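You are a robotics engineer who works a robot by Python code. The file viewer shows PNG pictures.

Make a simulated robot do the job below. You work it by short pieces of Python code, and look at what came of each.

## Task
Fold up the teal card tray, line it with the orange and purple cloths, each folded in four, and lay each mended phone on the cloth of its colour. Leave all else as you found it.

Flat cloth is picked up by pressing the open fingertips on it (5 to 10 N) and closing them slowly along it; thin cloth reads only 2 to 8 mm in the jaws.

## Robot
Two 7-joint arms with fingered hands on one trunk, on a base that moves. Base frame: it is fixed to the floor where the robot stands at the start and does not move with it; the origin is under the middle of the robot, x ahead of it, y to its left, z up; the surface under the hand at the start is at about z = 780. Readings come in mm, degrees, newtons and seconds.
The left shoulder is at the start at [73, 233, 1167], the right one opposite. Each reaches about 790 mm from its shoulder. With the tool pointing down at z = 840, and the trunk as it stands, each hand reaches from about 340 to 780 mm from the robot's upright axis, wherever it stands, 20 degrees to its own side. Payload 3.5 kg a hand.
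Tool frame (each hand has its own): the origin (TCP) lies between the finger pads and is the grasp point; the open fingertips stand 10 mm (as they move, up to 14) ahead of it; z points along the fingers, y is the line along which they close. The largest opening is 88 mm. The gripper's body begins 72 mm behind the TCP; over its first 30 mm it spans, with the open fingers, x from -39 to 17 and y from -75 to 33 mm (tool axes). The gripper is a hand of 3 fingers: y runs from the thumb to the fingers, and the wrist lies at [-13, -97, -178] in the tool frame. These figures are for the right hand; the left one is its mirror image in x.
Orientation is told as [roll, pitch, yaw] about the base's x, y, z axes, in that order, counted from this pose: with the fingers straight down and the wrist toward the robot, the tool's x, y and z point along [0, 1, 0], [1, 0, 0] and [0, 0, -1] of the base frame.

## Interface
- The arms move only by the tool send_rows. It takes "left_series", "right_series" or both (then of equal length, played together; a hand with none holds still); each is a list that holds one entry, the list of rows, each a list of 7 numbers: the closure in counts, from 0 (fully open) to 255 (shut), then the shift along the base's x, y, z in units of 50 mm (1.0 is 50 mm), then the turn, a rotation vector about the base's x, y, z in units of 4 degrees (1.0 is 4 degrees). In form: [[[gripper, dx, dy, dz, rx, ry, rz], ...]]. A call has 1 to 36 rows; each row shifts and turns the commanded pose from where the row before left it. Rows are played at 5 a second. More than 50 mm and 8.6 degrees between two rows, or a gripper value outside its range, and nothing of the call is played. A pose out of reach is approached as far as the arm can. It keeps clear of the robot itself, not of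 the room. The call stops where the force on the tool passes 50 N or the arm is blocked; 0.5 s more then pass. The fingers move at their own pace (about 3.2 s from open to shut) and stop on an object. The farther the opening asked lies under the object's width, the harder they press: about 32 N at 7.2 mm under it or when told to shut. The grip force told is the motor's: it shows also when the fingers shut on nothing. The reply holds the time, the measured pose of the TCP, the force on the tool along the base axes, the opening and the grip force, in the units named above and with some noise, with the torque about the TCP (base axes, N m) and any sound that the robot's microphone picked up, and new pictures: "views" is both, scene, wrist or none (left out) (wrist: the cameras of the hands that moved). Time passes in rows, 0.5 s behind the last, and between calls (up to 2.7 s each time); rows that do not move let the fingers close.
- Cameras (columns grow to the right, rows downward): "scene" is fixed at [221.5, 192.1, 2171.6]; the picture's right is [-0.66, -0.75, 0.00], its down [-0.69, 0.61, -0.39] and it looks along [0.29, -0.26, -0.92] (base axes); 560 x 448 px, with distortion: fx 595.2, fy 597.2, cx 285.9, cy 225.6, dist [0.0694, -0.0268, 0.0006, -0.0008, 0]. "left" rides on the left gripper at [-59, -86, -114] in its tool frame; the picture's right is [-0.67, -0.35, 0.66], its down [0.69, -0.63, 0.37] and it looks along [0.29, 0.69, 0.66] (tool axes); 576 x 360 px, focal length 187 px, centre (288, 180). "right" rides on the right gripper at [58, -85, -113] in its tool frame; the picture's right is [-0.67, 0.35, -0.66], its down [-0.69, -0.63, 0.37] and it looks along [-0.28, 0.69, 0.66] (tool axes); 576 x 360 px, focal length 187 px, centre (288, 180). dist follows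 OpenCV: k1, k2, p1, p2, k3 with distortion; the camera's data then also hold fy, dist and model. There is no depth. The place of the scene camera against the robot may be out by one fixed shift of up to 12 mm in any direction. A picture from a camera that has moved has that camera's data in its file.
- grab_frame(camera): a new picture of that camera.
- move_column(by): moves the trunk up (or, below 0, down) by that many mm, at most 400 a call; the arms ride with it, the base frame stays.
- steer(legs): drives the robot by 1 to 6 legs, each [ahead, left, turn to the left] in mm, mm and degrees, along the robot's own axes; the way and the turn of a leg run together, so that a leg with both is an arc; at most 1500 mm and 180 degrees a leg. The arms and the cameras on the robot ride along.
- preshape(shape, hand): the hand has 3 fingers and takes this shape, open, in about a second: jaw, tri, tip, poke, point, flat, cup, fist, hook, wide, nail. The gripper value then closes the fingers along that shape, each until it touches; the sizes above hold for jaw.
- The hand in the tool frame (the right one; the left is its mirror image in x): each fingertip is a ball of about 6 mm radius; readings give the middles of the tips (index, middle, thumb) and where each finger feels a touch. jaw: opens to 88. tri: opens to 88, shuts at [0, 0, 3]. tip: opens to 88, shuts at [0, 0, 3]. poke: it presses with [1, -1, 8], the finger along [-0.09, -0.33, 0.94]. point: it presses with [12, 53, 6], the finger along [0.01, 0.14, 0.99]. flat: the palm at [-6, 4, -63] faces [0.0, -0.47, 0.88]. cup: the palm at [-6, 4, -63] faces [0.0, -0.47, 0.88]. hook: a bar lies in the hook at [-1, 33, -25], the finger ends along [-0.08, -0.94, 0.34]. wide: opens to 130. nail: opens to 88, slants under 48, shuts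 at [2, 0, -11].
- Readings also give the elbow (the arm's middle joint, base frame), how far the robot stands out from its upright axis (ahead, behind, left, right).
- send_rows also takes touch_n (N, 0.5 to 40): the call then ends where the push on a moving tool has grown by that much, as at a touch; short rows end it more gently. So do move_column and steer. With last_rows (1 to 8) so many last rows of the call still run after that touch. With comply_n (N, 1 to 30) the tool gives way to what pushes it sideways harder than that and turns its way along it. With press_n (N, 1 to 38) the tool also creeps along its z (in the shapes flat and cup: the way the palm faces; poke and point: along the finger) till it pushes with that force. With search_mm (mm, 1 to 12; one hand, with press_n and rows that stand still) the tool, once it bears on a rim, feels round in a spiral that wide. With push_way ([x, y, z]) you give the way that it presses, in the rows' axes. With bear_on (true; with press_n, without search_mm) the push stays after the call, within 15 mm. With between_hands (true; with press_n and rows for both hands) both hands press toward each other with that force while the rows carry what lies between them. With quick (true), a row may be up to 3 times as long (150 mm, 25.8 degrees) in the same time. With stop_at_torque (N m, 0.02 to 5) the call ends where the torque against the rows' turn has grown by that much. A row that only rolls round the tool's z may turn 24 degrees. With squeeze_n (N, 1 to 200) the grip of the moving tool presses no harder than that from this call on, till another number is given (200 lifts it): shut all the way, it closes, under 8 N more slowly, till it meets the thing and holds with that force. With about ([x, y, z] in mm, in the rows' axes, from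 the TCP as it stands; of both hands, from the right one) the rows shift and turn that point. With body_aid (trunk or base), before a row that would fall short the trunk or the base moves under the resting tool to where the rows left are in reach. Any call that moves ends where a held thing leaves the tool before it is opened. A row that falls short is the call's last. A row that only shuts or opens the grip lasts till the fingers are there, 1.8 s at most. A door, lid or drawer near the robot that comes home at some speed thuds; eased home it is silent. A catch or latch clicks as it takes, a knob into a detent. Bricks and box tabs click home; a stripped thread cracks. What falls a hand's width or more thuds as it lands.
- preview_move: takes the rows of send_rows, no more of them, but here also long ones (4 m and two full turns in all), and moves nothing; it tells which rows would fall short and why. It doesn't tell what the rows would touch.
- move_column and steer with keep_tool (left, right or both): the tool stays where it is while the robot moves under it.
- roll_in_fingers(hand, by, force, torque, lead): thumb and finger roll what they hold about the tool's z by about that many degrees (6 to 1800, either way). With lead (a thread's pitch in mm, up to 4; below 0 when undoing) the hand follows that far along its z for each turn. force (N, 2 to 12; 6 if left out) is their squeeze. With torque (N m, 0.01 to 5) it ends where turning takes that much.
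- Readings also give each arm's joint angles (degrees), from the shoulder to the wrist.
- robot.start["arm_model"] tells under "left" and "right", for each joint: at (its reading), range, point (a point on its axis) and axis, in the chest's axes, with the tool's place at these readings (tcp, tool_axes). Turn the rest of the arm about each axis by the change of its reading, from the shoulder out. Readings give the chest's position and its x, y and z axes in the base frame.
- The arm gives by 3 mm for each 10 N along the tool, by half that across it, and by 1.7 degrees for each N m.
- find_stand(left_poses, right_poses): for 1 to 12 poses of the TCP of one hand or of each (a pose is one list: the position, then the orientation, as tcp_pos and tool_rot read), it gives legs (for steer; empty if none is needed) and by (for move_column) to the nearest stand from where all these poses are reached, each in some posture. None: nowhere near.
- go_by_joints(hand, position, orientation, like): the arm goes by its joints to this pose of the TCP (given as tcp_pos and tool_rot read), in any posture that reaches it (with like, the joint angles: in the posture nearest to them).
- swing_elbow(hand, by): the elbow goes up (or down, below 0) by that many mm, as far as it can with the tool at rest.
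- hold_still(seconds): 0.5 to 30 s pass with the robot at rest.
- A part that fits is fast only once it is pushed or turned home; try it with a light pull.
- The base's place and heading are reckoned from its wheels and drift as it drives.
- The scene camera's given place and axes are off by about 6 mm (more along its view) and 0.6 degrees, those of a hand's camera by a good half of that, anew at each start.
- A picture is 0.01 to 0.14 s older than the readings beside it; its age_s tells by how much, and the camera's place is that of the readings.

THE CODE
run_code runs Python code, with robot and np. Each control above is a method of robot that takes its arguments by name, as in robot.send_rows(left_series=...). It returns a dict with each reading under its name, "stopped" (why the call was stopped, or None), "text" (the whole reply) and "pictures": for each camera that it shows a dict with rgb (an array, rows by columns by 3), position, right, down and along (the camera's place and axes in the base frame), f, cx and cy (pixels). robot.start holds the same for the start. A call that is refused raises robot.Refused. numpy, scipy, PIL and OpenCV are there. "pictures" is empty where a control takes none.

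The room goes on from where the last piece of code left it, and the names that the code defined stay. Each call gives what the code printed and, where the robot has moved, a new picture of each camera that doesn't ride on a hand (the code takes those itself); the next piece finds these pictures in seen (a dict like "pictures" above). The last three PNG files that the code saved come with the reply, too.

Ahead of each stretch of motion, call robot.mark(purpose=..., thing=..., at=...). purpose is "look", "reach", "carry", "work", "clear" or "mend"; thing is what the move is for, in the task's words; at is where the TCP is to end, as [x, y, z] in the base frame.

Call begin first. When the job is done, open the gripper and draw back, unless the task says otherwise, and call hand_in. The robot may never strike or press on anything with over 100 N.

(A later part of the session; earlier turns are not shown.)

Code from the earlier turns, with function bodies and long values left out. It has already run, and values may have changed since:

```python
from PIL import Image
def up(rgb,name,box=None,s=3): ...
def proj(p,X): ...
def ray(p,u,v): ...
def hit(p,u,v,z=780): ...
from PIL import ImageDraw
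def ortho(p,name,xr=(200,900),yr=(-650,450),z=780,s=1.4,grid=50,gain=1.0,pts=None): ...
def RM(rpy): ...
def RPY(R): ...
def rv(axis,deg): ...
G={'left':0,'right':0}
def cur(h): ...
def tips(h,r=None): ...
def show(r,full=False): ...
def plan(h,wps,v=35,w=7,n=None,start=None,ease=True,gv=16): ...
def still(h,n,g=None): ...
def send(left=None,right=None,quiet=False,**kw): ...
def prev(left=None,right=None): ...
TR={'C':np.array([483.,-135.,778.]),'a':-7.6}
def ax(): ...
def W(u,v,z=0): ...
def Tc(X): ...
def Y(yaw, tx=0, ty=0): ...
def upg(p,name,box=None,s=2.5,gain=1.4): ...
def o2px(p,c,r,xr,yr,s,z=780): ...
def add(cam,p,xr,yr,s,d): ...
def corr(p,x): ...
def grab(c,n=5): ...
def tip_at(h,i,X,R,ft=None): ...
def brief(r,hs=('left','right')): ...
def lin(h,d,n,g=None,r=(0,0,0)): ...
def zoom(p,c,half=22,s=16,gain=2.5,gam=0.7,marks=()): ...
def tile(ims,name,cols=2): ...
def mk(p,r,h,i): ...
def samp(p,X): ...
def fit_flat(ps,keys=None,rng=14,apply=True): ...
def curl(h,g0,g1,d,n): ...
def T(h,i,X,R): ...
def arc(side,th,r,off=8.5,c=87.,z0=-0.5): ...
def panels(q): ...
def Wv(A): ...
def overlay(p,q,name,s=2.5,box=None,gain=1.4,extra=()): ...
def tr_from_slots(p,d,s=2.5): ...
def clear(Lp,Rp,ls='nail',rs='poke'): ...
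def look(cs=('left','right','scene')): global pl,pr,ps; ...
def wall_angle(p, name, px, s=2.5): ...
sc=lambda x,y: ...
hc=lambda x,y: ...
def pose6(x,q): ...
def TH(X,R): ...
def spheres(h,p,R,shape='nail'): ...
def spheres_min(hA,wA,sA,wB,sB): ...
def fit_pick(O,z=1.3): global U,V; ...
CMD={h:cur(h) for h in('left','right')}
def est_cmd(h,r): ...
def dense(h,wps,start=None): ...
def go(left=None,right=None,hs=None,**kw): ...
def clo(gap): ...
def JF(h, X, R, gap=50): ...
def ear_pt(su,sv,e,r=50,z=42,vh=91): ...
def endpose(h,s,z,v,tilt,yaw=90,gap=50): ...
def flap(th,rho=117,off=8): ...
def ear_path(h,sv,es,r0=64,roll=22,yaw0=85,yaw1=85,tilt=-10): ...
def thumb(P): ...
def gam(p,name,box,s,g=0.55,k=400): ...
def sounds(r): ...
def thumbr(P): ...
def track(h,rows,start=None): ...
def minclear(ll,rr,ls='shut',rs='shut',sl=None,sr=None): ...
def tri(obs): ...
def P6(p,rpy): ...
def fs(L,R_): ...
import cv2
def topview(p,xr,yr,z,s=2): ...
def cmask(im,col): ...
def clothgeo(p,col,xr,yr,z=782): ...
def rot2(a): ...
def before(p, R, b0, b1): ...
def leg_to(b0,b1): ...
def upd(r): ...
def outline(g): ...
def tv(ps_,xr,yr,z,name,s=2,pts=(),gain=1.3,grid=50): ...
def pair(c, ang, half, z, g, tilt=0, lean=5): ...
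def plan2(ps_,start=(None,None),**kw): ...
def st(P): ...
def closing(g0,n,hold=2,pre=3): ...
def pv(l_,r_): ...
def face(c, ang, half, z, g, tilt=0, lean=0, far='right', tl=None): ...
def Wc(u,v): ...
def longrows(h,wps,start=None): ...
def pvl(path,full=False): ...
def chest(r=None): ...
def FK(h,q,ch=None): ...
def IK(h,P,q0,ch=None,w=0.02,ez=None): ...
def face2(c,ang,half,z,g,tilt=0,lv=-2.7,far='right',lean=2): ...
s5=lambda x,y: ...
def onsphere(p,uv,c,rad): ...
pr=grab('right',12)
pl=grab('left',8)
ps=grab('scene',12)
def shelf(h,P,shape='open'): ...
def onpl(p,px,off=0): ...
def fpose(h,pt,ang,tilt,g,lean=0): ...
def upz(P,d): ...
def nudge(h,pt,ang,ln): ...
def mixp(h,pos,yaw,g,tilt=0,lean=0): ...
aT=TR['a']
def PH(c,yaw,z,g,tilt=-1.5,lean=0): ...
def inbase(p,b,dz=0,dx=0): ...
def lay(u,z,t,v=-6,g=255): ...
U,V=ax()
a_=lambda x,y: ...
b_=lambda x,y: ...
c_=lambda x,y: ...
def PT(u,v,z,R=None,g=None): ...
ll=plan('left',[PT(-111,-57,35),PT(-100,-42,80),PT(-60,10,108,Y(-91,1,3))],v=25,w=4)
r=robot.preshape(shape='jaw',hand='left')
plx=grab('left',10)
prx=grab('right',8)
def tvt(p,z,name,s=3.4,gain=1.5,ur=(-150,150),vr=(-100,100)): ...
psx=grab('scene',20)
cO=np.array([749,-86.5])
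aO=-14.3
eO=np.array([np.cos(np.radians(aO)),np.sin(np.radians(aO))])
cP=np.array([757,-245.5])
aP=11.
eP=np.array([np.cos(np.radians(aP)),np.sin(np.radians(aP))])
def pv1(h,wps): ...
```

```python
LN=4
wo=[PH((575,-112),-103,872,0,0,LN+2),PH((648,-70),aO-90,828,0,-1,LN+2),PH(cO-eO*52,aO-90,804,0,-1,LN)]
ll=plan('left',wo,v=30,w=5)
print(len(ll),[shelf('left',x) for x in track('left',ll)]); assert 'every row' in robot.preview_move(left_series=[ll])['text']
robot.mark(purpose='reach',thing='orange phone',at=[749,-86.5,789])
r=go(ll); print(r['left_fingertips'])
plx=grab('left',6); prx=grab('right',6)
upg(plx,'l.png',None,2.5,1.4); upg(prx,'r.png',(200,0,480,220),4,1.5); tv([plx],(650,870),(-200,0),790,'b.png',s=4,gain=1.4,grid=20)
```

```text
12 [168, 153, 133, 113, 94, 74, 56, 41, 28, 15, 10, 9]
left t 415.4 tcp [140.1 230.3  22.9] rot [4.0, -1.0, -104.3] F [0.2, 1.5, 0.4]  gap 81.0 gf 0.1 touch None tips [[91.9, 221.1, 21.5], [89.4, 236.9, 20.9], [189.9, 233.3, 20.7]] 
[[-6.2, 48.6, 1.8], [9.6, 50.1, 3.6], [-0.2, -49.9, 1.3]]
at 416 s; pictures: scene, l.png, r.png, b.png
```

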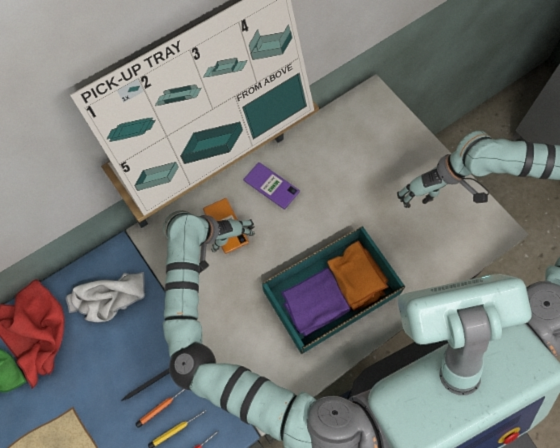

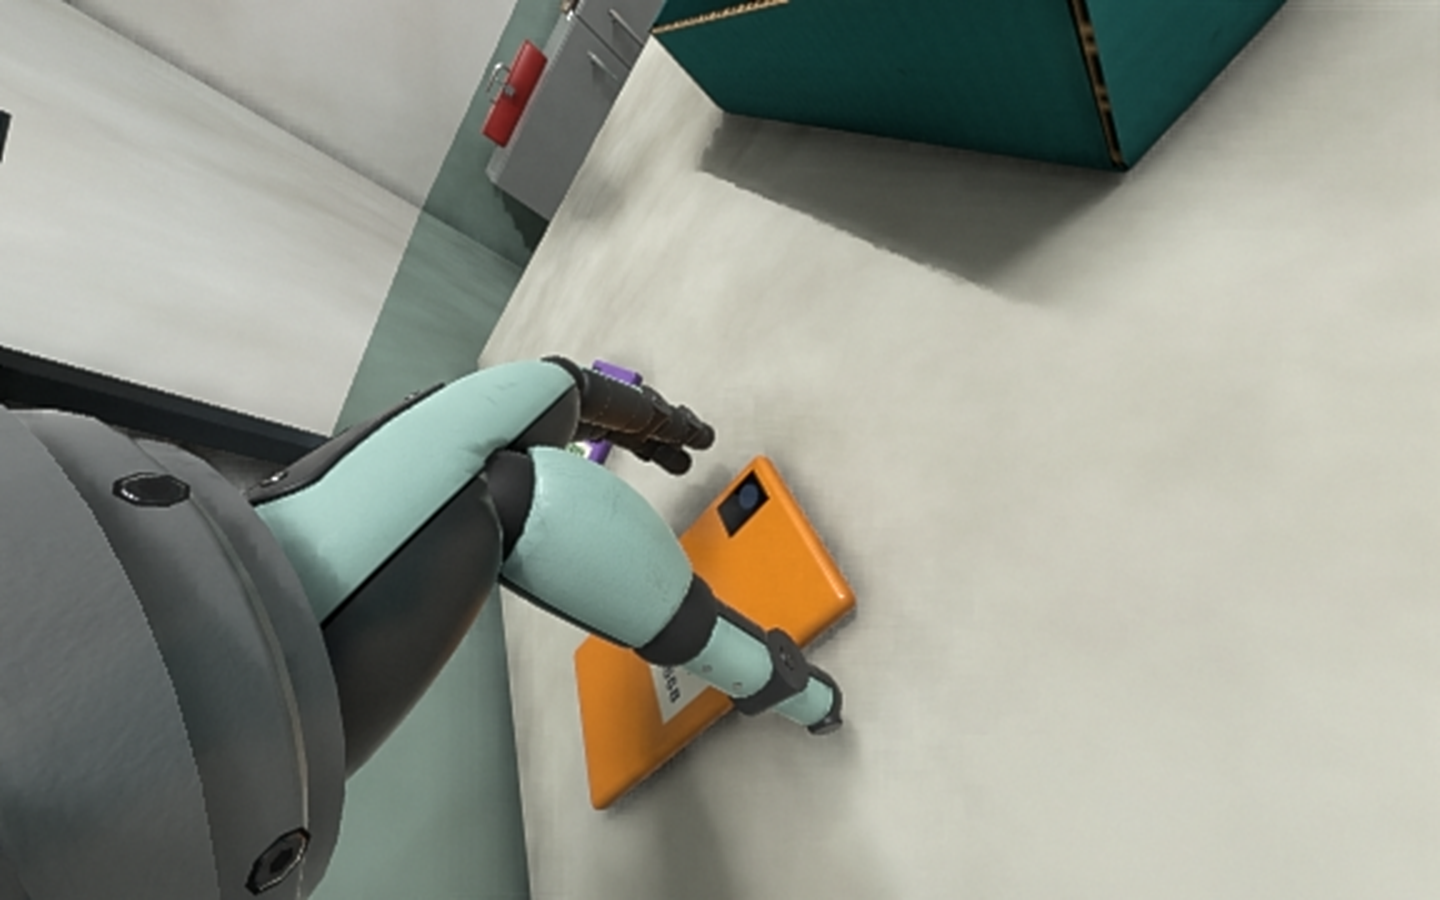

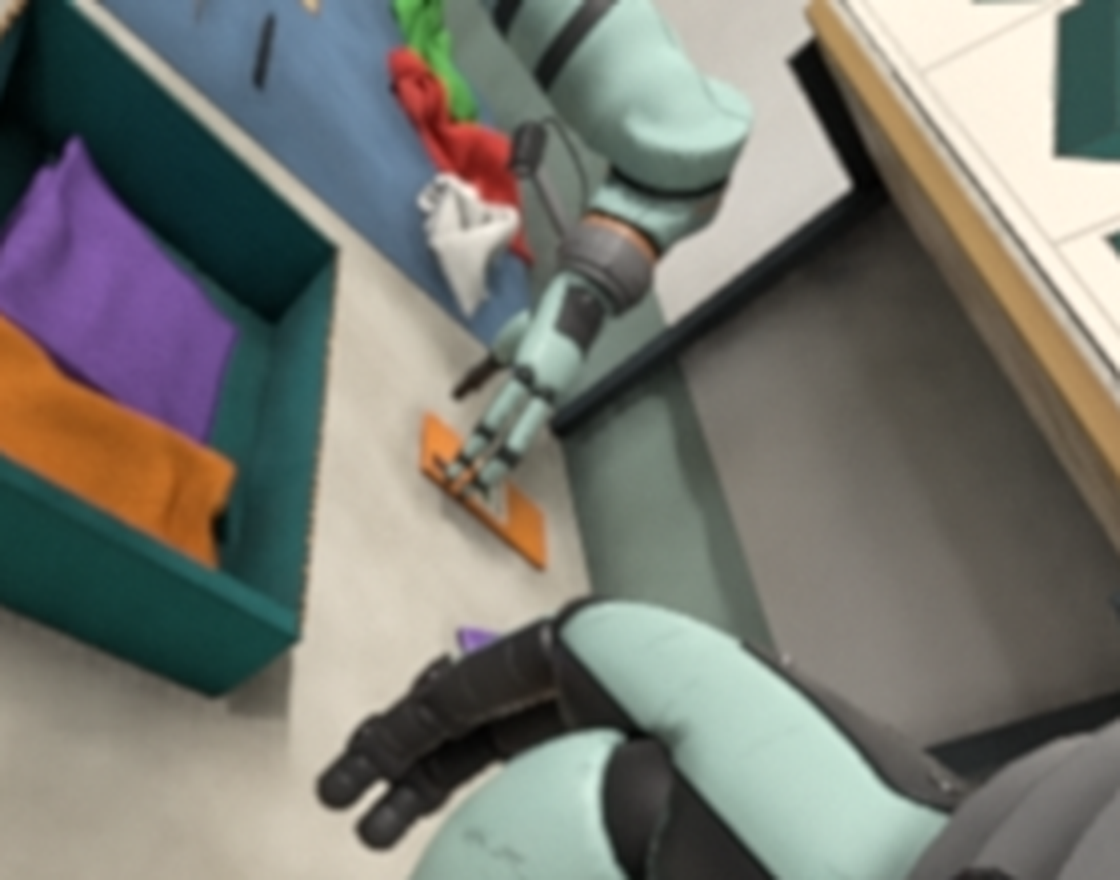

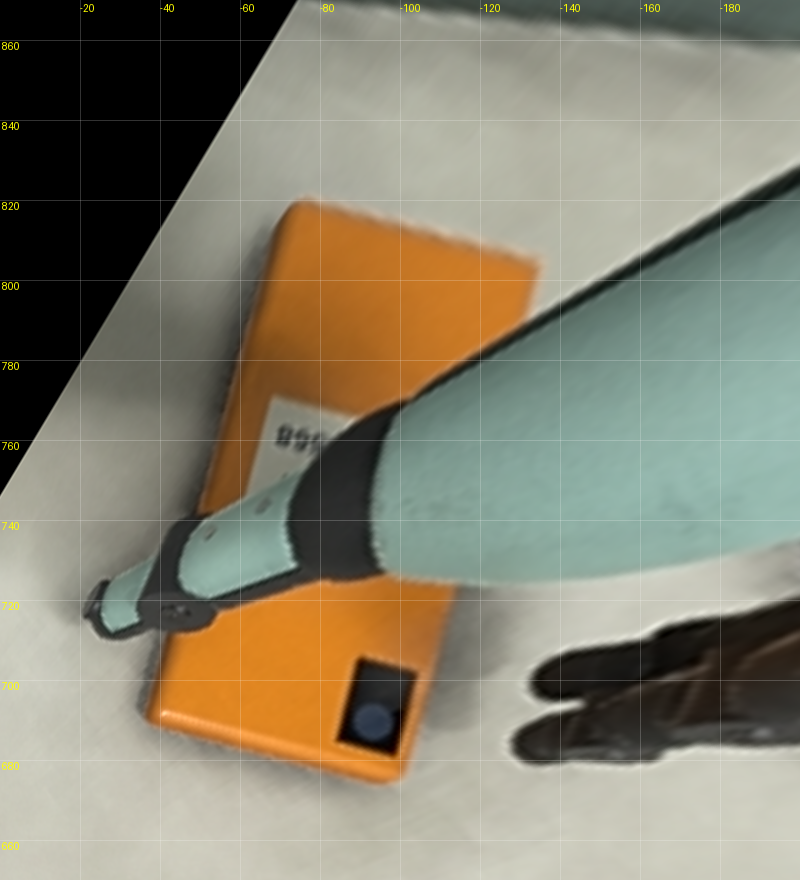

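```python
cO=np.array([749.3,-87.2]); aO=-14.5
wo=[PH(cO-eO*16,aO-90,797,0,-0.8,LN),PH(cO,aO-90,788.8,0,-0.8,LN)]
ll=plan('left',wo,v=16,w=5); assert 'every row' in robot.preview_move(left_series=[ll])['text']
robot.mark(purpose='reach',thing='orange phone',at=[749.3,-87.2,789])
r=go(ll)
cl=[[g,0,0,0,0,0,0] for g in(15.,32.,50.,66.,82.,100.,120.,120.,120.)]
r=go(cl,press_n=3,squeeze_n=18); print(r['stopped'],r['left_fingertips'],tips('left').round(1))
look(('left',)); upg(pl,'l.png',None,2.5,1.4)
```

```text
left t 420.1 tcp [136.1 282.5   7.9] rot [4.4, -0.9, -104.3] F [-0.8, 3.1, -0.6]  gap 81.0 gf 0.1 touch None tips [[87.9, 273.4, 6.4], [85.4, 289.2, 5.8], [185.9, 285.6, 5.8]] 
left t 423.1 tcp [136.  281.9   8.2] rot [4.4, -0.9, -104.3] F [2.2, 2.5, 4.1] [1.71, 1.95, 3.27] gap 75.1 gf 17.5 touch [[-4.3, 31.5, 2.9], [9.4, 33.8, 4.0], [-0.2, -34.0, 3.2]] tips [[99.3, 275.0, 3.2], [98.9, 288.7, 6.1], [172.9, 284.7, 3.8]] 
None [[-5.0, 37.0, 5.2], [8.9, 36.5, 3.4], [0.1, -37.1, 3.8]] [[ 735.6 -121.6  784.2]
 [ 749.  -124.5  787.1]
 [ 758.7  -51.   784.8]]
at 423 s; pictures: scene, l.png
```

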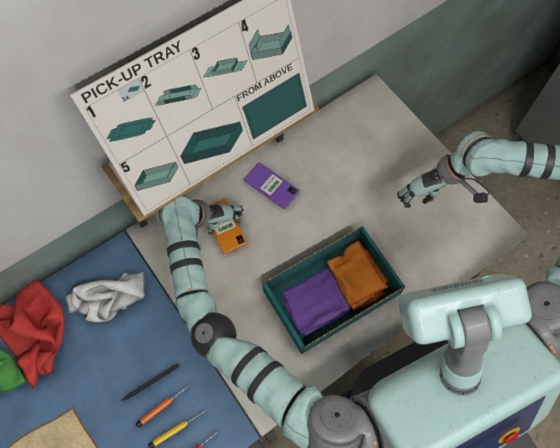

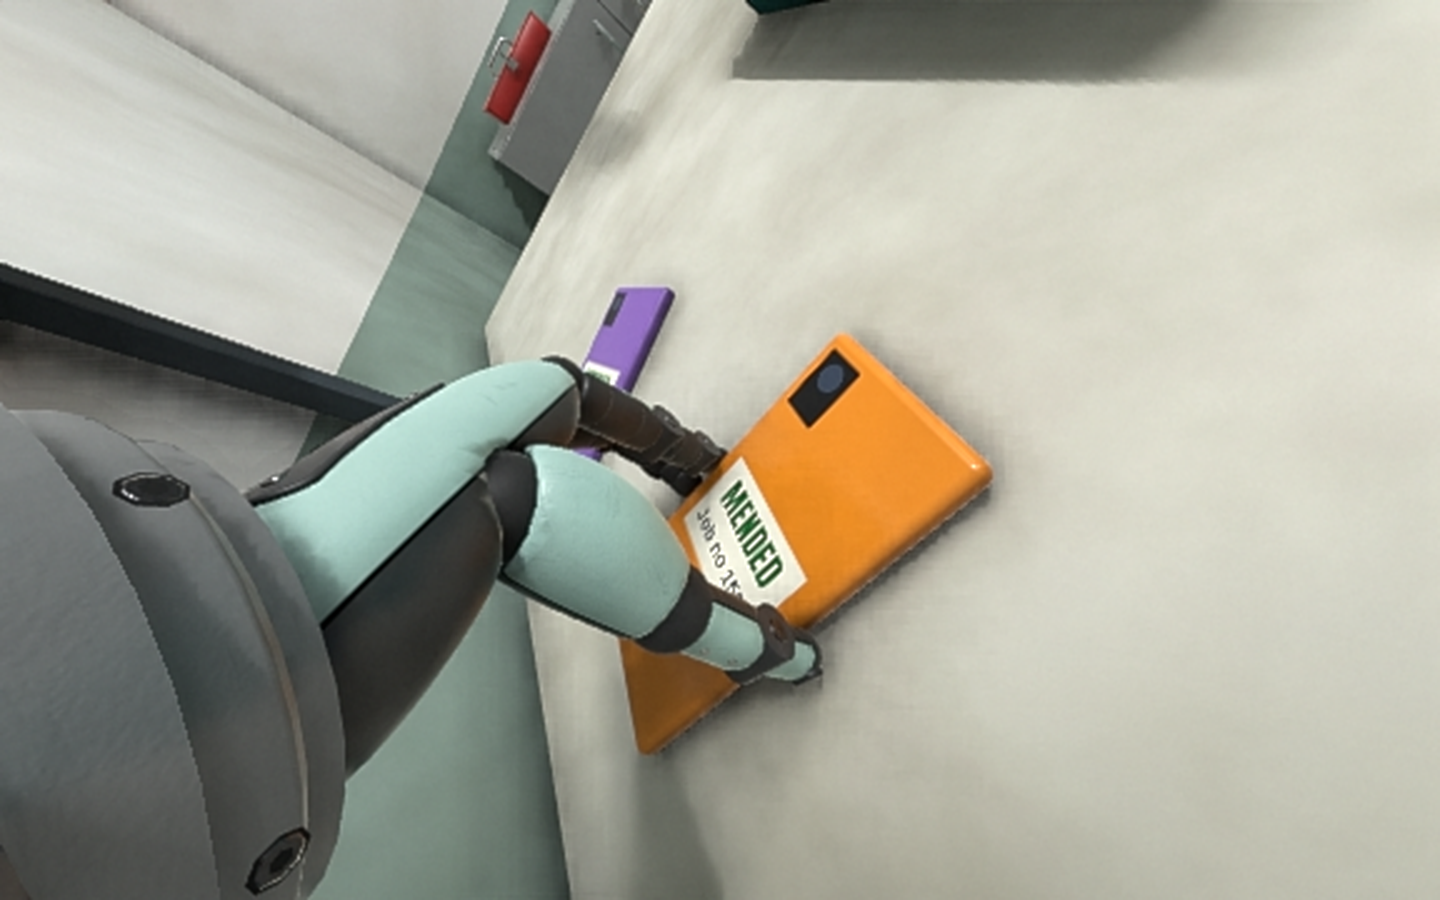

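```python
def PO(s,z): return PH(cO-eO*s,aO-90,z,120,-0.8,LN)
wo=[PO(2,796),PO(22,801),PO(58,808)]
ll=plan('left',wo,v=14,w=5); print([shelf('left',x) for x in track('left',ll)]); assert 'every row' in robot.preview_move(left_series=[ll])['text']
robot.mark(purpose='carry',thing='orange phone',at=[float(x) for x in W(-70,0,22)])
r=go(ll); print(r['stopped'],r['left_fingertips'])
look(('left','right')); upg(pl,'l.png',None,2.5,1.4); upg(pr,'r.png',(240,60,400,180),6,1.5)
```

```text
[15, 10, 8, 6, 5, 6, 7]
left t 425.1 tcp [140.2 223.8  28.4] rot [3.9, -0.7, -104.3] F [2.2, 0.0, -2.5]  gap 73.6 gf 18.0 touch [[-4.8, 33.9, 2.2], [9.0, 32.9, 3.8], [0.0, -34.0, 1.6]] tips [[103.5, 216.9, 23.3], [103.2, 230.6, 26.1], [177.2, 226.5, 24.2]] 
None [[-5.0, 37.0, 5.2], [8.9, 36.5, 3.4], [0.1, -37.1, 3.8]]
at 425 s; pictures: scene, l.png, r.png
```

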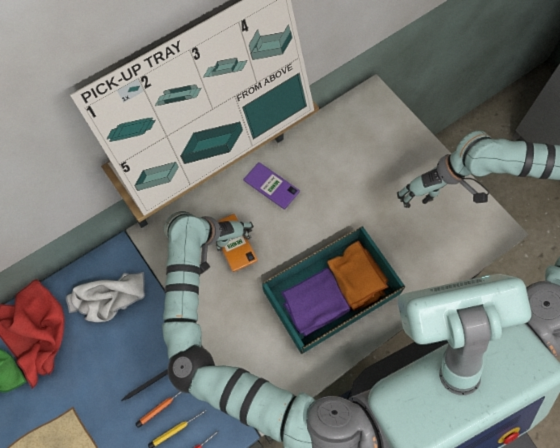

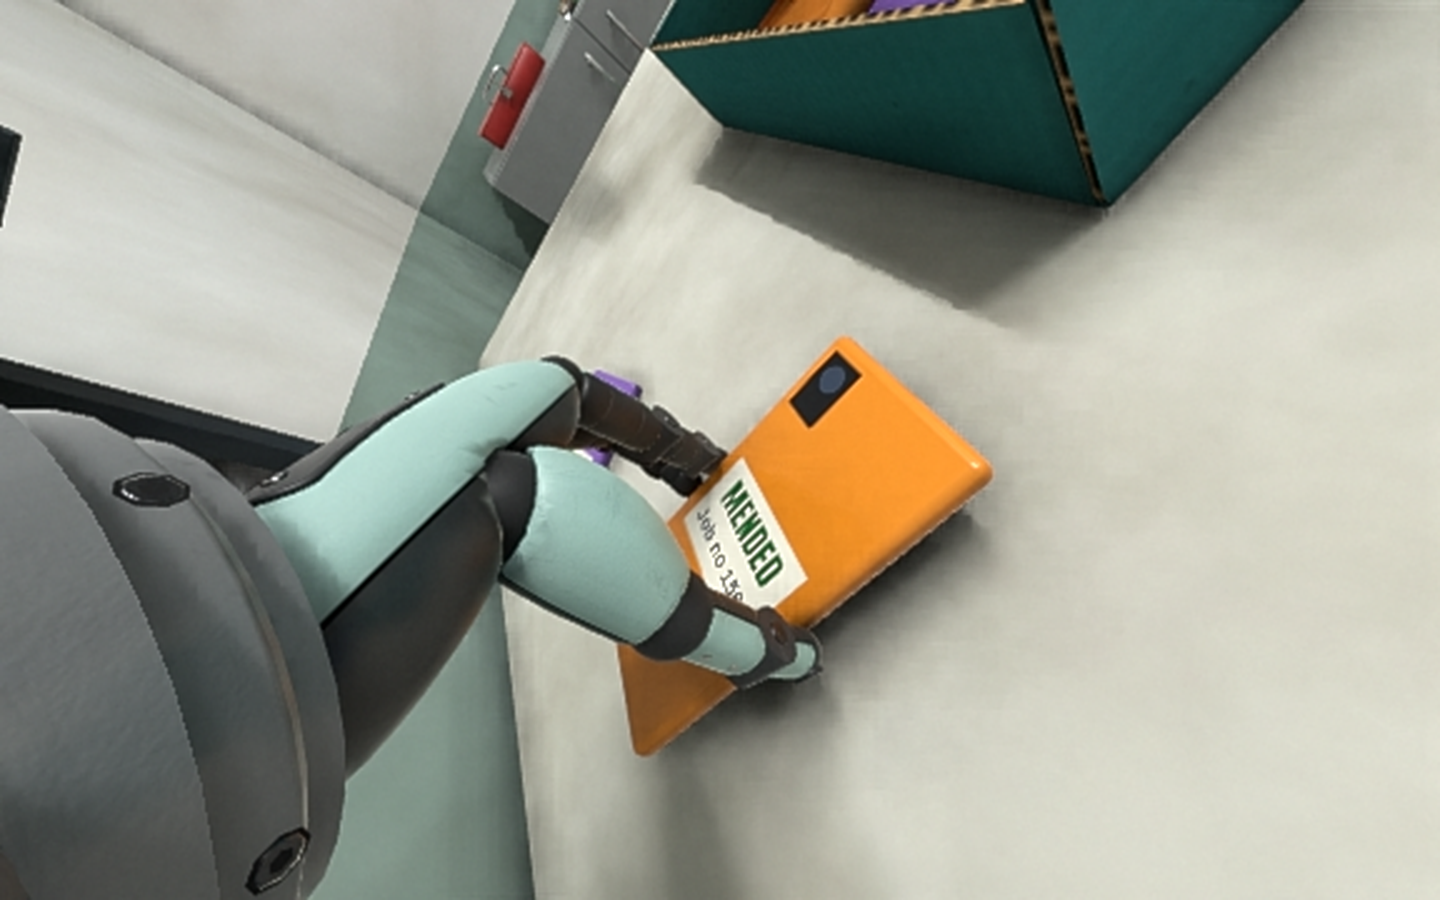

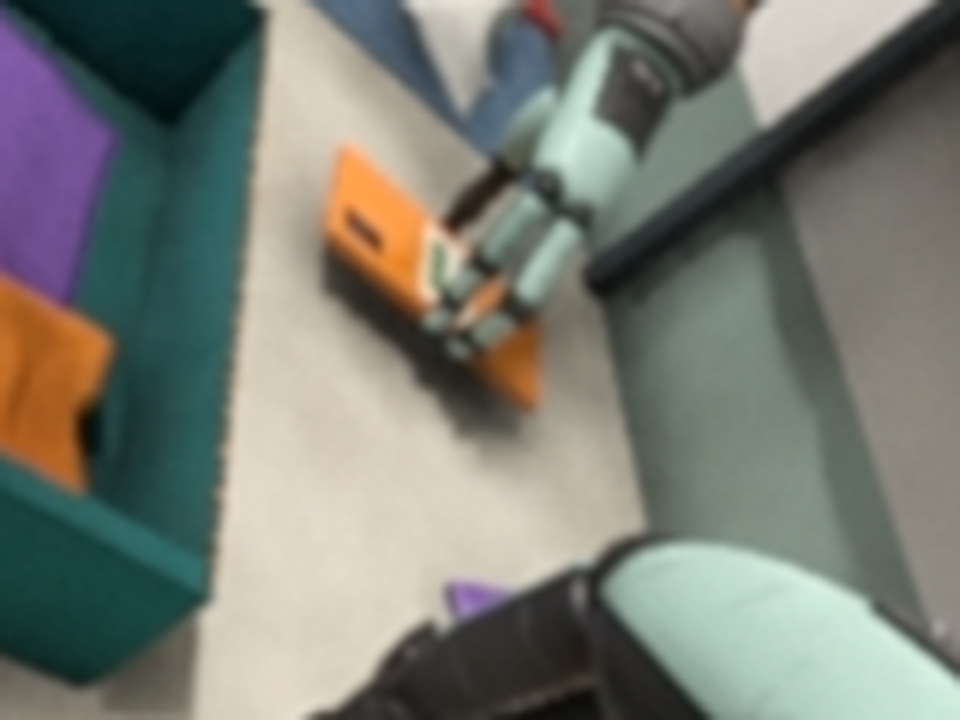

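```python
def PTR(u,v,z,g,yaw=0): return PH(Wc(u,v),aT-90+yaw,781+z,g,-0.8,LN)
wo=[PO(88,835),PH((632,-66),-104,868,120,-0.8,LN),PH((545,-130),-102,886,120,-0.8,LN),PTR(-62,12,98,120),PTR(-69,2,72,120),PTR(-69,2,42,120)]
ll=plan('left',wo,v=26,w=5); tr_=track('left',ll); print(len(ll),[shelf('left',x) for x in tr_]); print([Tc(x[0]).round().tolist() for x in tr_])
assert 'every row' in robot.preview_move(left_series=[ll])['text']
print(min(clear(x,CMD['right'],'open','open')[0] for x in tr_))
robot.mark(purpose='carry',thing='orange phone',at=[float(x) for x in W(-69,2,22)])
r=go(ll); print(r['stopped'],r['left_fingertips'])
look(); upg(pl,'l.png',None,2.5,1.5); upg(ps,'s.png',(240,200,420,370),6,1.3)
```

```text
18 [5, 3, 7, 16, 33, 52, 71, 90, 107, 125, 142, 159, 174, 188, 200, 209, 211, 213]
[[140.0, 218.0, 33.0], [142.0, 204.0, 45.0], [140.0, 187.0, 63.0], [136.0, 170.0, 82.0], [131.0, 153.0, 91.0], [117.0, 136.0, 97.0], [97.0, 119.0, 101.0], [75.0, 103.0, 104.0], [54.0, 88.0, 105.0], [33.0, 73.0, 105.0], [9.0, 59.0, 104.0], [-15.0, 45.0, 103.0], [-37.0, 31.0, 102.0], [-54.0, 19.0, 100.0], [-65.0, 9.0, 95.0], [-69.0, 2.0, 69.0], [-69.0, 2.0, 51.0], [-69.0, 2.0, 42.0]]
88.8
left t 430.0 tcp [-67.8   2.7  43.5] rot [4.0, -0.8, -100.8] F [0.3, 0.5, 0.4]  gap 74.1 gf 17.7 touch [[-3.9, 31.5, 1.2], [9.5, 33.1, 4.3], [-0.8, -33.8, 2.3]] tips [[-104.9, -2.0, 38.5], [-104.4, 11.8, 41.2], [-30.8, 3.2, 39.2]] 
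None [[-5.0, 37.0, 5.2], [8.9, 36.5, 3.4], [0.1, -37.1, 3.8]]
at 430 s; pictures: scene, l.png, s.png
```

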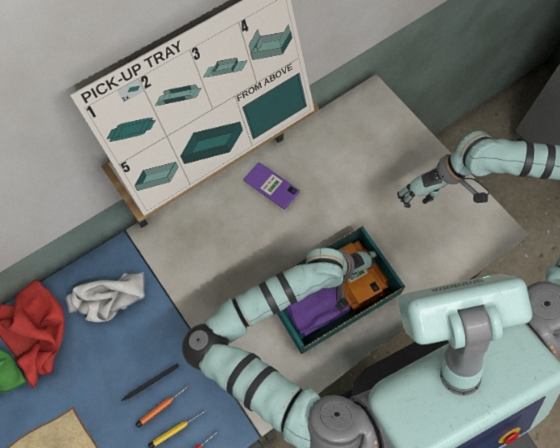

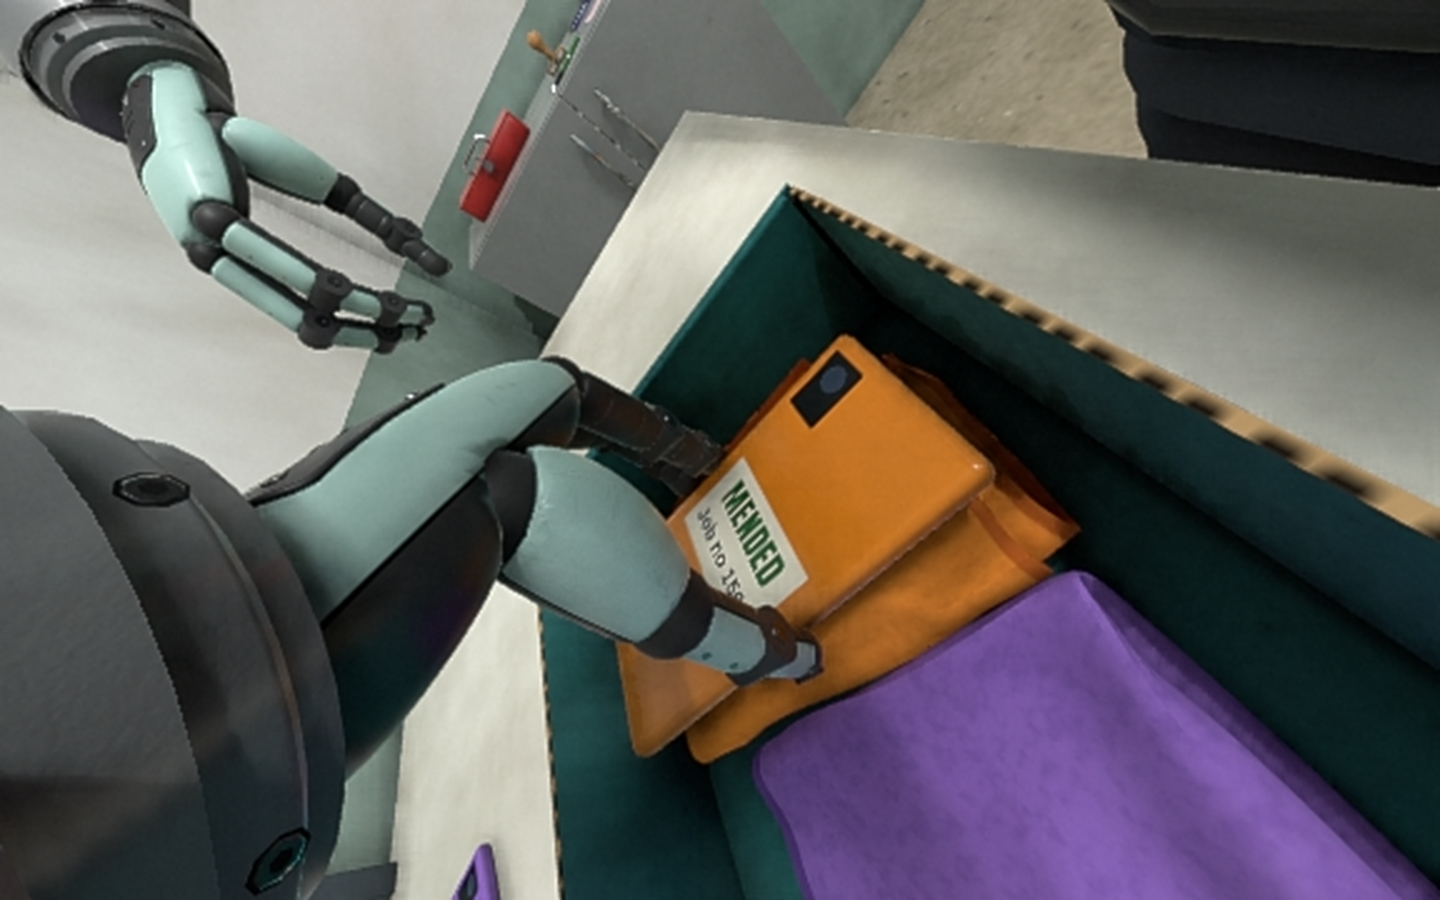

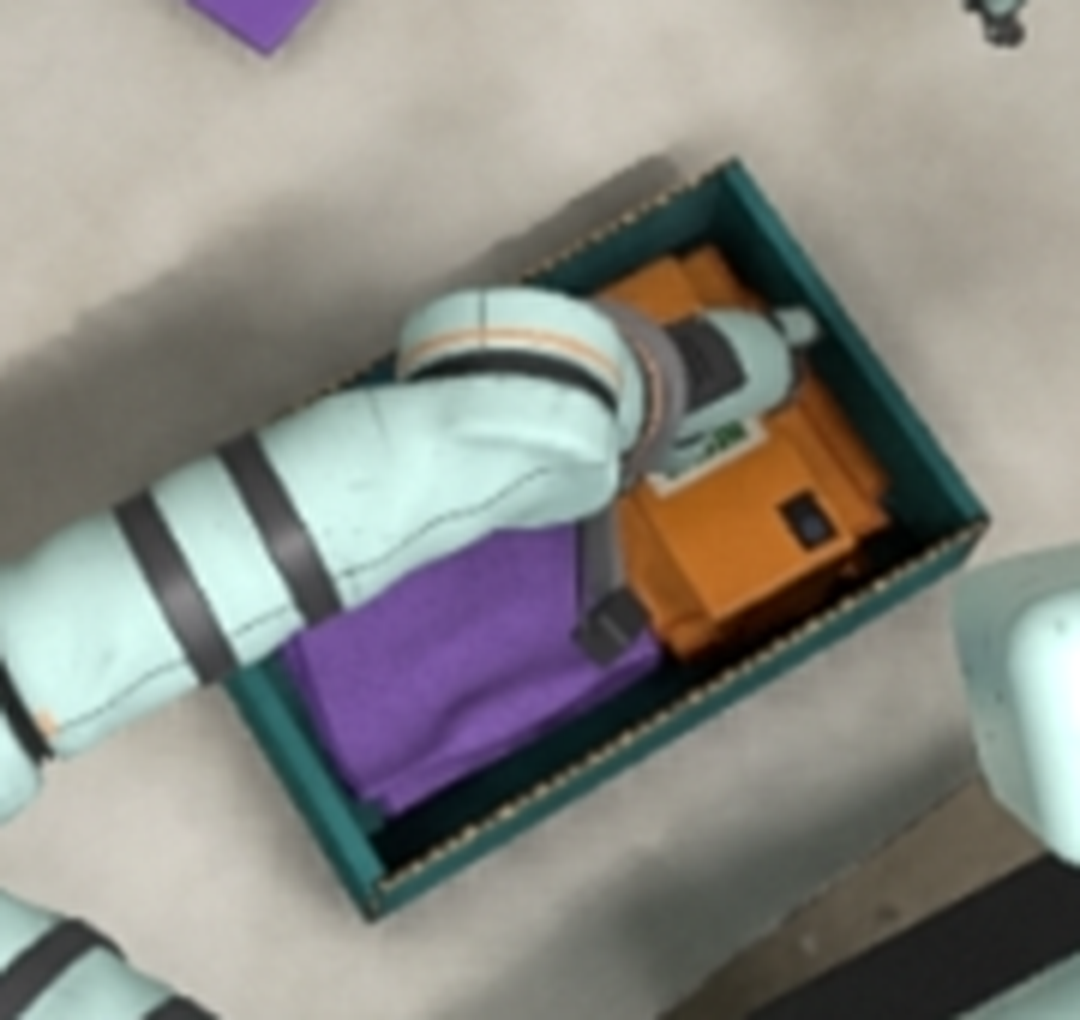

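```python
robot.mark(purpose='carry',thing='orange phone',at=[float(x) for x in W(-70,2,20)])
ll=lin('left',-U*1.5+np.array([0,0,-12]),3)+lin('left',[0,0,-17],7)
r=go(ll,touch_n=5); print(r['stopped'],r['left_fingertips'])
look(('left',)); upg(pl,'l.png',None,2.5,1.6)
```

```text
left t 432.4 tcp [-70.3   2.3  15.6] rot [4.1, -0.7, -100.8] F [3.2, 0.2, 2.9]  gap 68.2 gf 17.8 touch [[-5.4, 33.9, 4.2], [9.3, 35.2, 3.3], [0.1, -33.5, 2.8]] tips [[-107.9, -2.5, 11.2], [-108.1, 11.6, 14.2], [-34.6, 2.5, 12.1]] 
None [[-5.0, 37.6, 4.5], [9.3, 37.8, 2.5], [-0.1, -35.7, 3.1]]
at 432 s; pictures: scene, l.png
```

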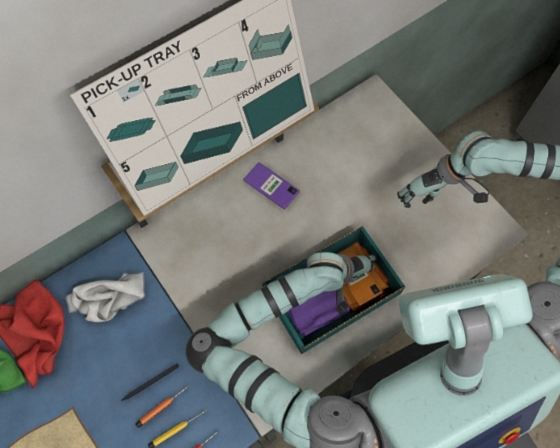

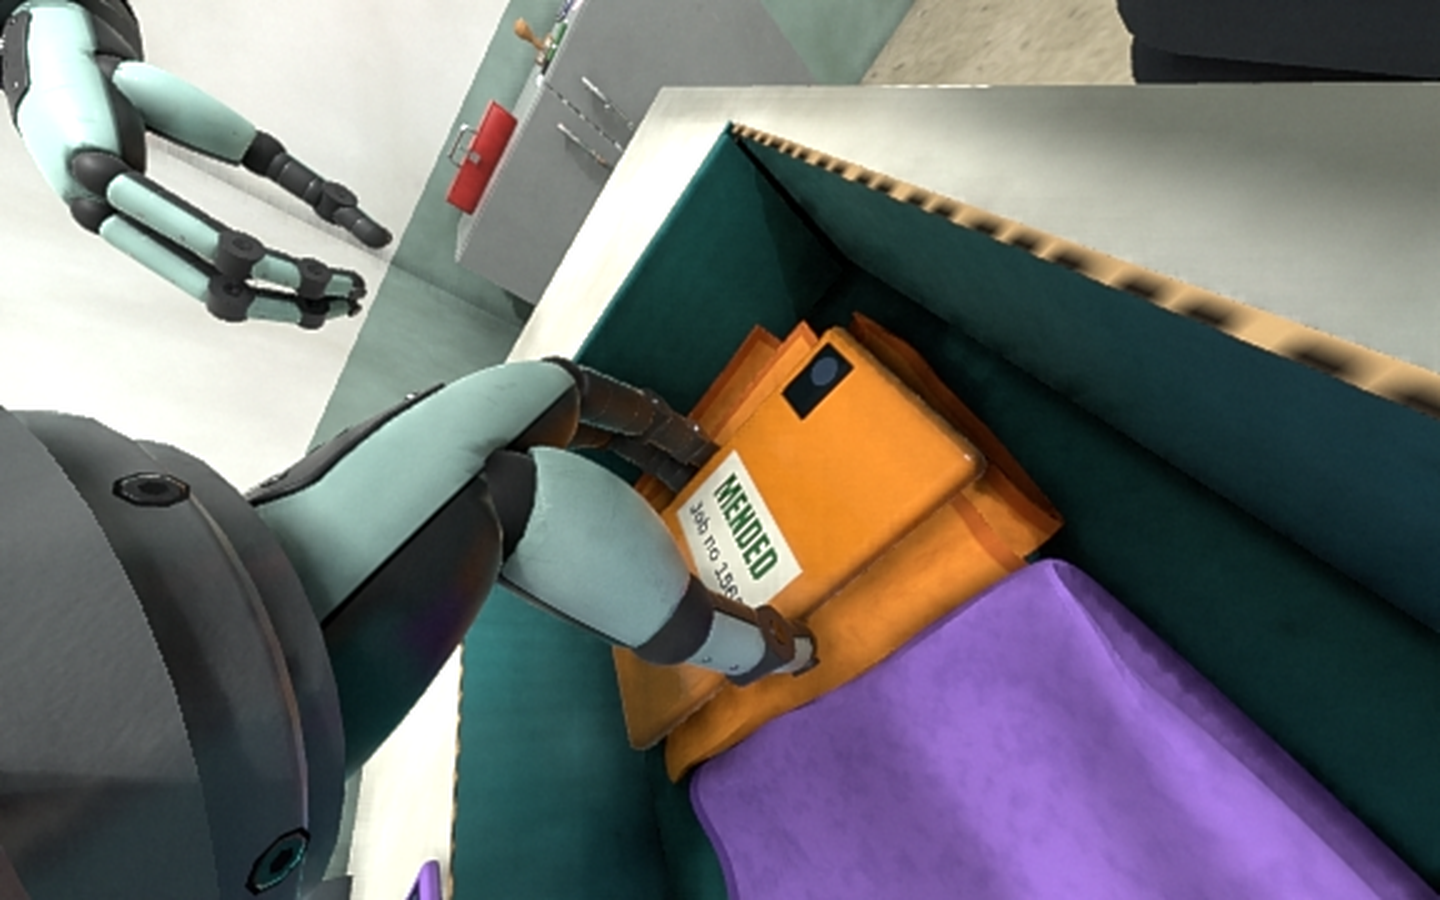

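```python
robot.mark(purpose='clear',thing='orange phone',at=[float(x) for x in W(-68,4,85)])
a=[[60.,0,0,0.01,0,0,0],[40.,0,0,0.01,0,0,0],[36.,0,0,0.01,0,0,0]]
s0=track('left',a)[-1]
G_=G['left']; G['left']=36.
b=plan('left',[PTR(-69.5,2,45,36),PTR(-68,5,86,36)],v=22,start=s0[:2]); G['left']=G_
ll=a+b; print([q[0] for q in ll]); assert 'every row' in robot.preview_move(left_series=[ll])['text']
r=go(ll); print(r['stopped'])
look(('left',)); upg(pl,'a.png',None,2,1.5)
wo=[PH((530,-262),-94,872,10,-0.8,LN+1),PH((590,-272),-86,858,0,-0.8,LN+2),PH(cP-eP*100,aP-90,826,0,-0.8,LN+2),PH(cP-eP*52,aP-90,804,0,-0.8,LN)]
ll=plan('left',wo,v=30,w=5); tr_=track('left',ll); print(len(ll),[shelf('left',x) for x in tr_]); print([Tc(x[0]).round().tolist() for x in tr_]); print(min(clear(x,CMD['right'],'open','open')[0] for x in tr_))
assert 'every row' in robot.preview_move(left_series=[ll])['text']
robot.mark(purpose='reach',thing='purple phone',at=[757,-246,789])
r=go(ll); print(r['left_fingertips'])
plx=grab('left',5); upg(plx,'l.png',None,2,1.4); tv([plx],(650,870),(-340,-160),789.5,'b.png',s=4,gain=1.4,grid=20)
```

```text
[60.0, 40.0, 36.0, 36.0, 36.0, 36.0, 36.0, 36.0, 36.0]
left t 434.7 tcp [-67.6   5.9  87.1] rot [4.0, -0.8, -100.7] F [0.9, 1.4, 0.0]  gap 74.2 gf 0.0 touch None tips [[-111.5, 1.4, 85.0], [-111.8, 15.6, 85.4], [-22.8, 6.8, 84.1]] 
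None
12 [196, 178, 155, 132, 112, 92, 74, 57, 43, 27, 19, 17]
[[-70.0, 15.0, 87.0], [-72.0, 36.0, 89.0], [-75.0, 64.0, 91.0], [-77.0, 92.0, 91.0], [-77.0, 119.0, 89.0], [-77.0, 147.0, 81.0], [-73.0, 172.0, 72.0], [-65.0, 197.0, 60.0], [-57.0, 221.0, 48.0], [-49.0, 245.0, 36.0], [-41.0, 262.0, 27.0], [-38.0, 271.0, 23.0]]
59.7
left t 437.5 tcp [-37.  271.8  24.1] rot [3.9, -0.6, -79.1] F [0.0, 1.2, 1.8]  gap 84.5 gf 0.1 touch None tips [[-84.3, 285.2, 22.7], [-79.5, 298.6, 22.5], [9.4, 253.8, 23.2]] 
[[-5.0, 48.9, 1.6], [9.1, 49.4, 2.7], [0.3, -49.8, 0.4]]
at 438 s; pictures: scene, a.png, l.png, b.png
```

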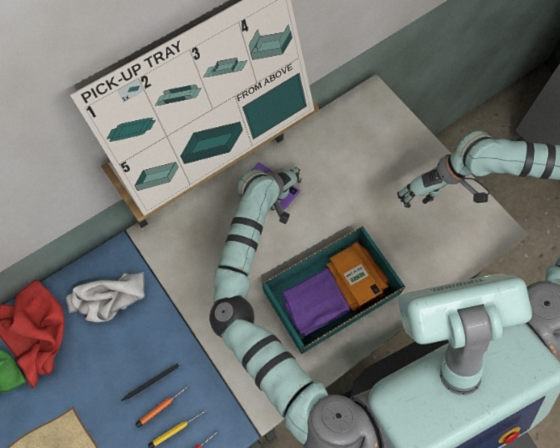

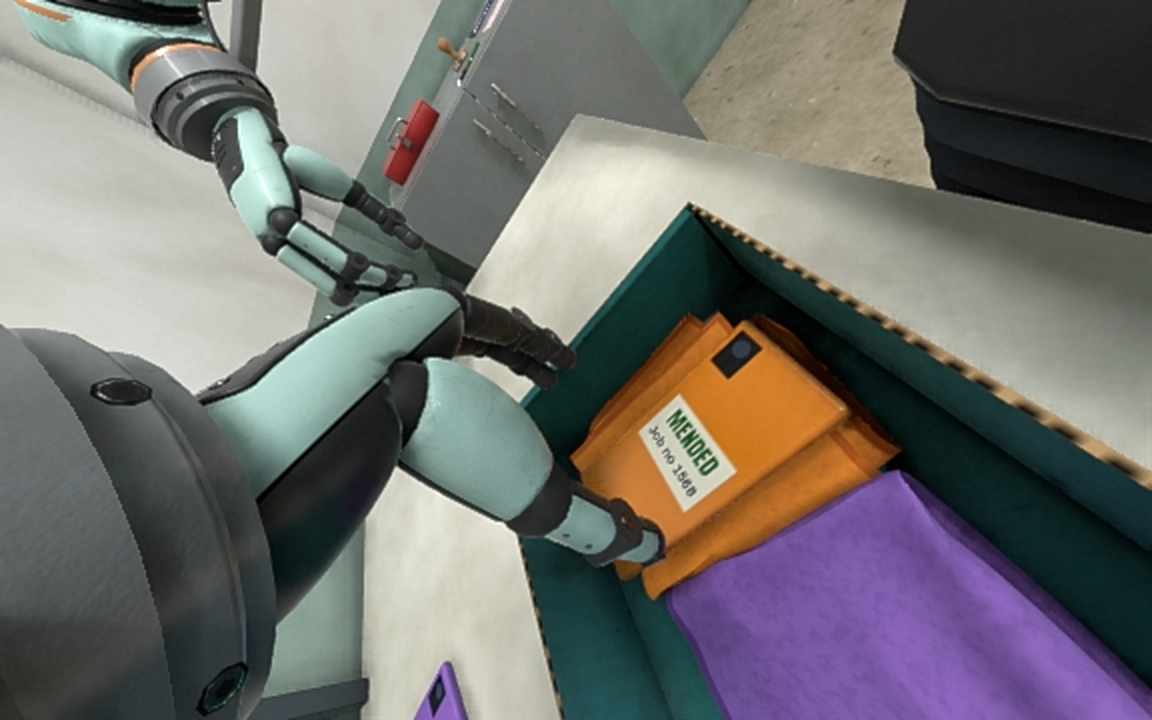

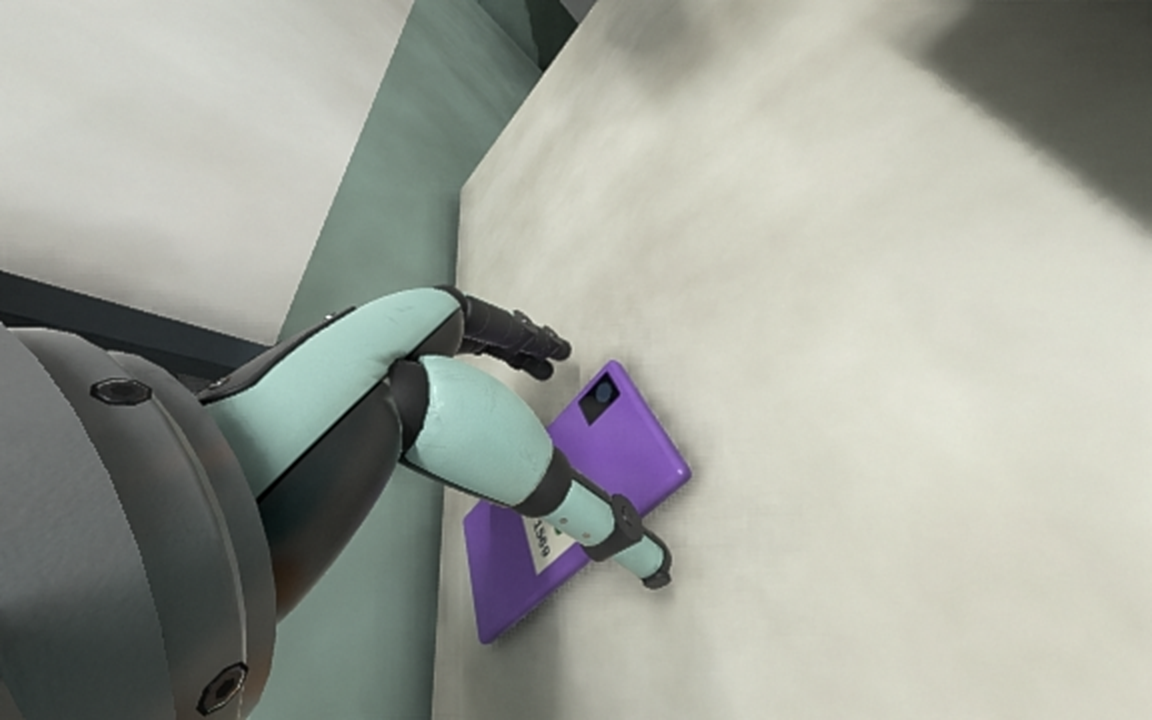

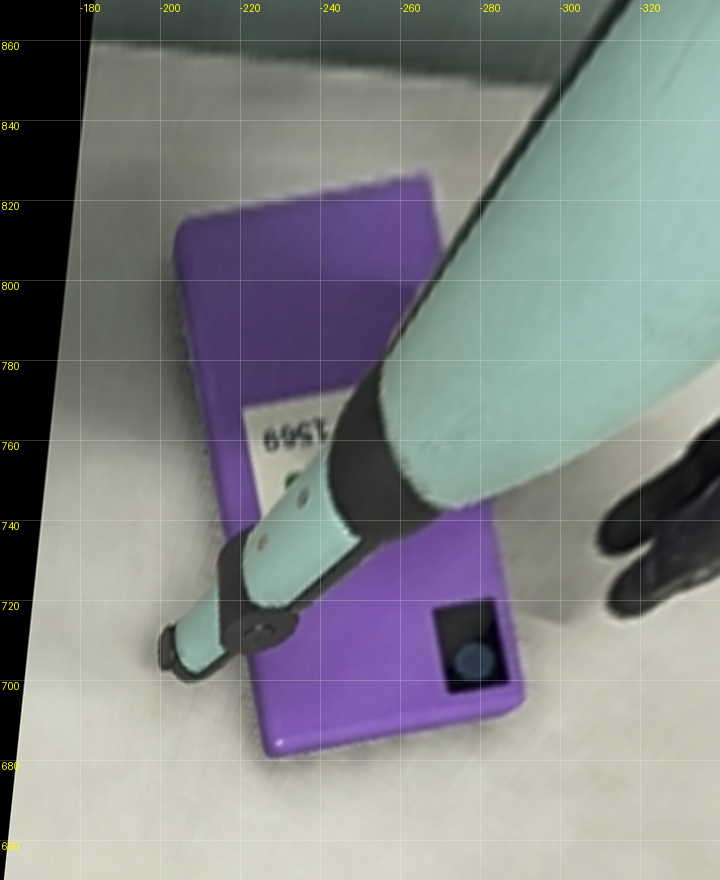

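```python
cP=np.array([755.8,-247.4]); aP=10.3; eP=np.array([np.cos(np.radians(aP)),np.sin(np.radians(aP))])
wo=[PH(cP-eP*16,aP-90,796.5,0,-0.8,LN),PH(cP,aP-90,788.3,0,-0.8,LN)]
ll=plan('left',wo,v=16,w=5); assert 'every row' in robot.preview_move(left_series=[ll])['text']
robot.mark(purpose='reach',thing='purple phone',at=[755.8,-247.4,789])
r=go(ll)
r=go(cl,press_n=3,squeeze_n=18); print(r['stopped'],r['left_fingertips'],tips('left').round(1))
assert r['stopped'] is None and r['left_grasp_force']>12 and all(t is not None for t in r['left_touch'])
def PP(s,z): return PH(cP-eP*s,aP-90,z,120,-0.8,LN)
wo=[PP(2,796),PP(22,801),PP(58,808)]
ll=plan('left',wo,v=14,w=5); print([shelf('left',x) for x in track('left',ll)]); assert 'every row' in robot.preview_move(left_series=[ll])['text']
robot.mark(purpose='carry',thing='purple phone',at=[float(x) for x in W(52,0,18)])
r=go(ll); print(r['stopped'],r['left_fingertips'])
look(('left',)); upg(pl,'l.png',None,2.5,1.4)
```

```text
left t 439.8 tcp [-19.6 318.6   8.1] rot [3.7, -0.5, -79.7] F [0.3, 0.2, -1.5]  gap 84.5 gf 0.1 touch None tips [[-67.0, 331.5, 6.6], [-62.5, 344.9, 6.4], [27.0, 301.0, 7.3]] 
left t 442.4 tcp [-19.8 318.9   7.7] rot [3.7, -0.3, -79.7] F [-0.2, -0.4, 3.7] [0.17, 0.61, 2.95] gap 67.6 gf 17.9 touch [[-5.6, 34.9, 4.0], [9.3, 35.0, 3.2], [-0.5, -34.6, 5.3]] tips [[-57.7, 327.8, 3.4], [-51.8, 341.8, 5.5], [13.6, 307.0, 4.9]] 
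None [[-5.5, 38.6, 4.2], [9.8, 38.1, 3.0], [0.6, -35.4, 2.7]] [[ 758.5 -285.6  784.4]
 [ 773.3 -282.4  786.5]
 [ 751.1 -211.7  785.9]]
[15, 10, 9, 10, 12, 15, 17]
left t 444.5 tcp [-41.3 263.2  26.5] rot [4.3, -1.0, -79.7] F [0.8, 0.2, -0.7]  gap 67.6 gf 18.3 touch [[-5.2, 34.8, 4.4], [8.9, 34.9, 3.2], [-0.1, -31.6, 2.9]] tips [[-79.3, 272.2, 22.6], [-73.4, 286.2, 24.9], [-8.1, 251.3, 23.2]] 
None [[-5.5, 38.6, 4.2], [9.8, 38.1, 3.0], [0.6, -35.4, 2.7]]
at 445 s; pictures: scene, l.png
```

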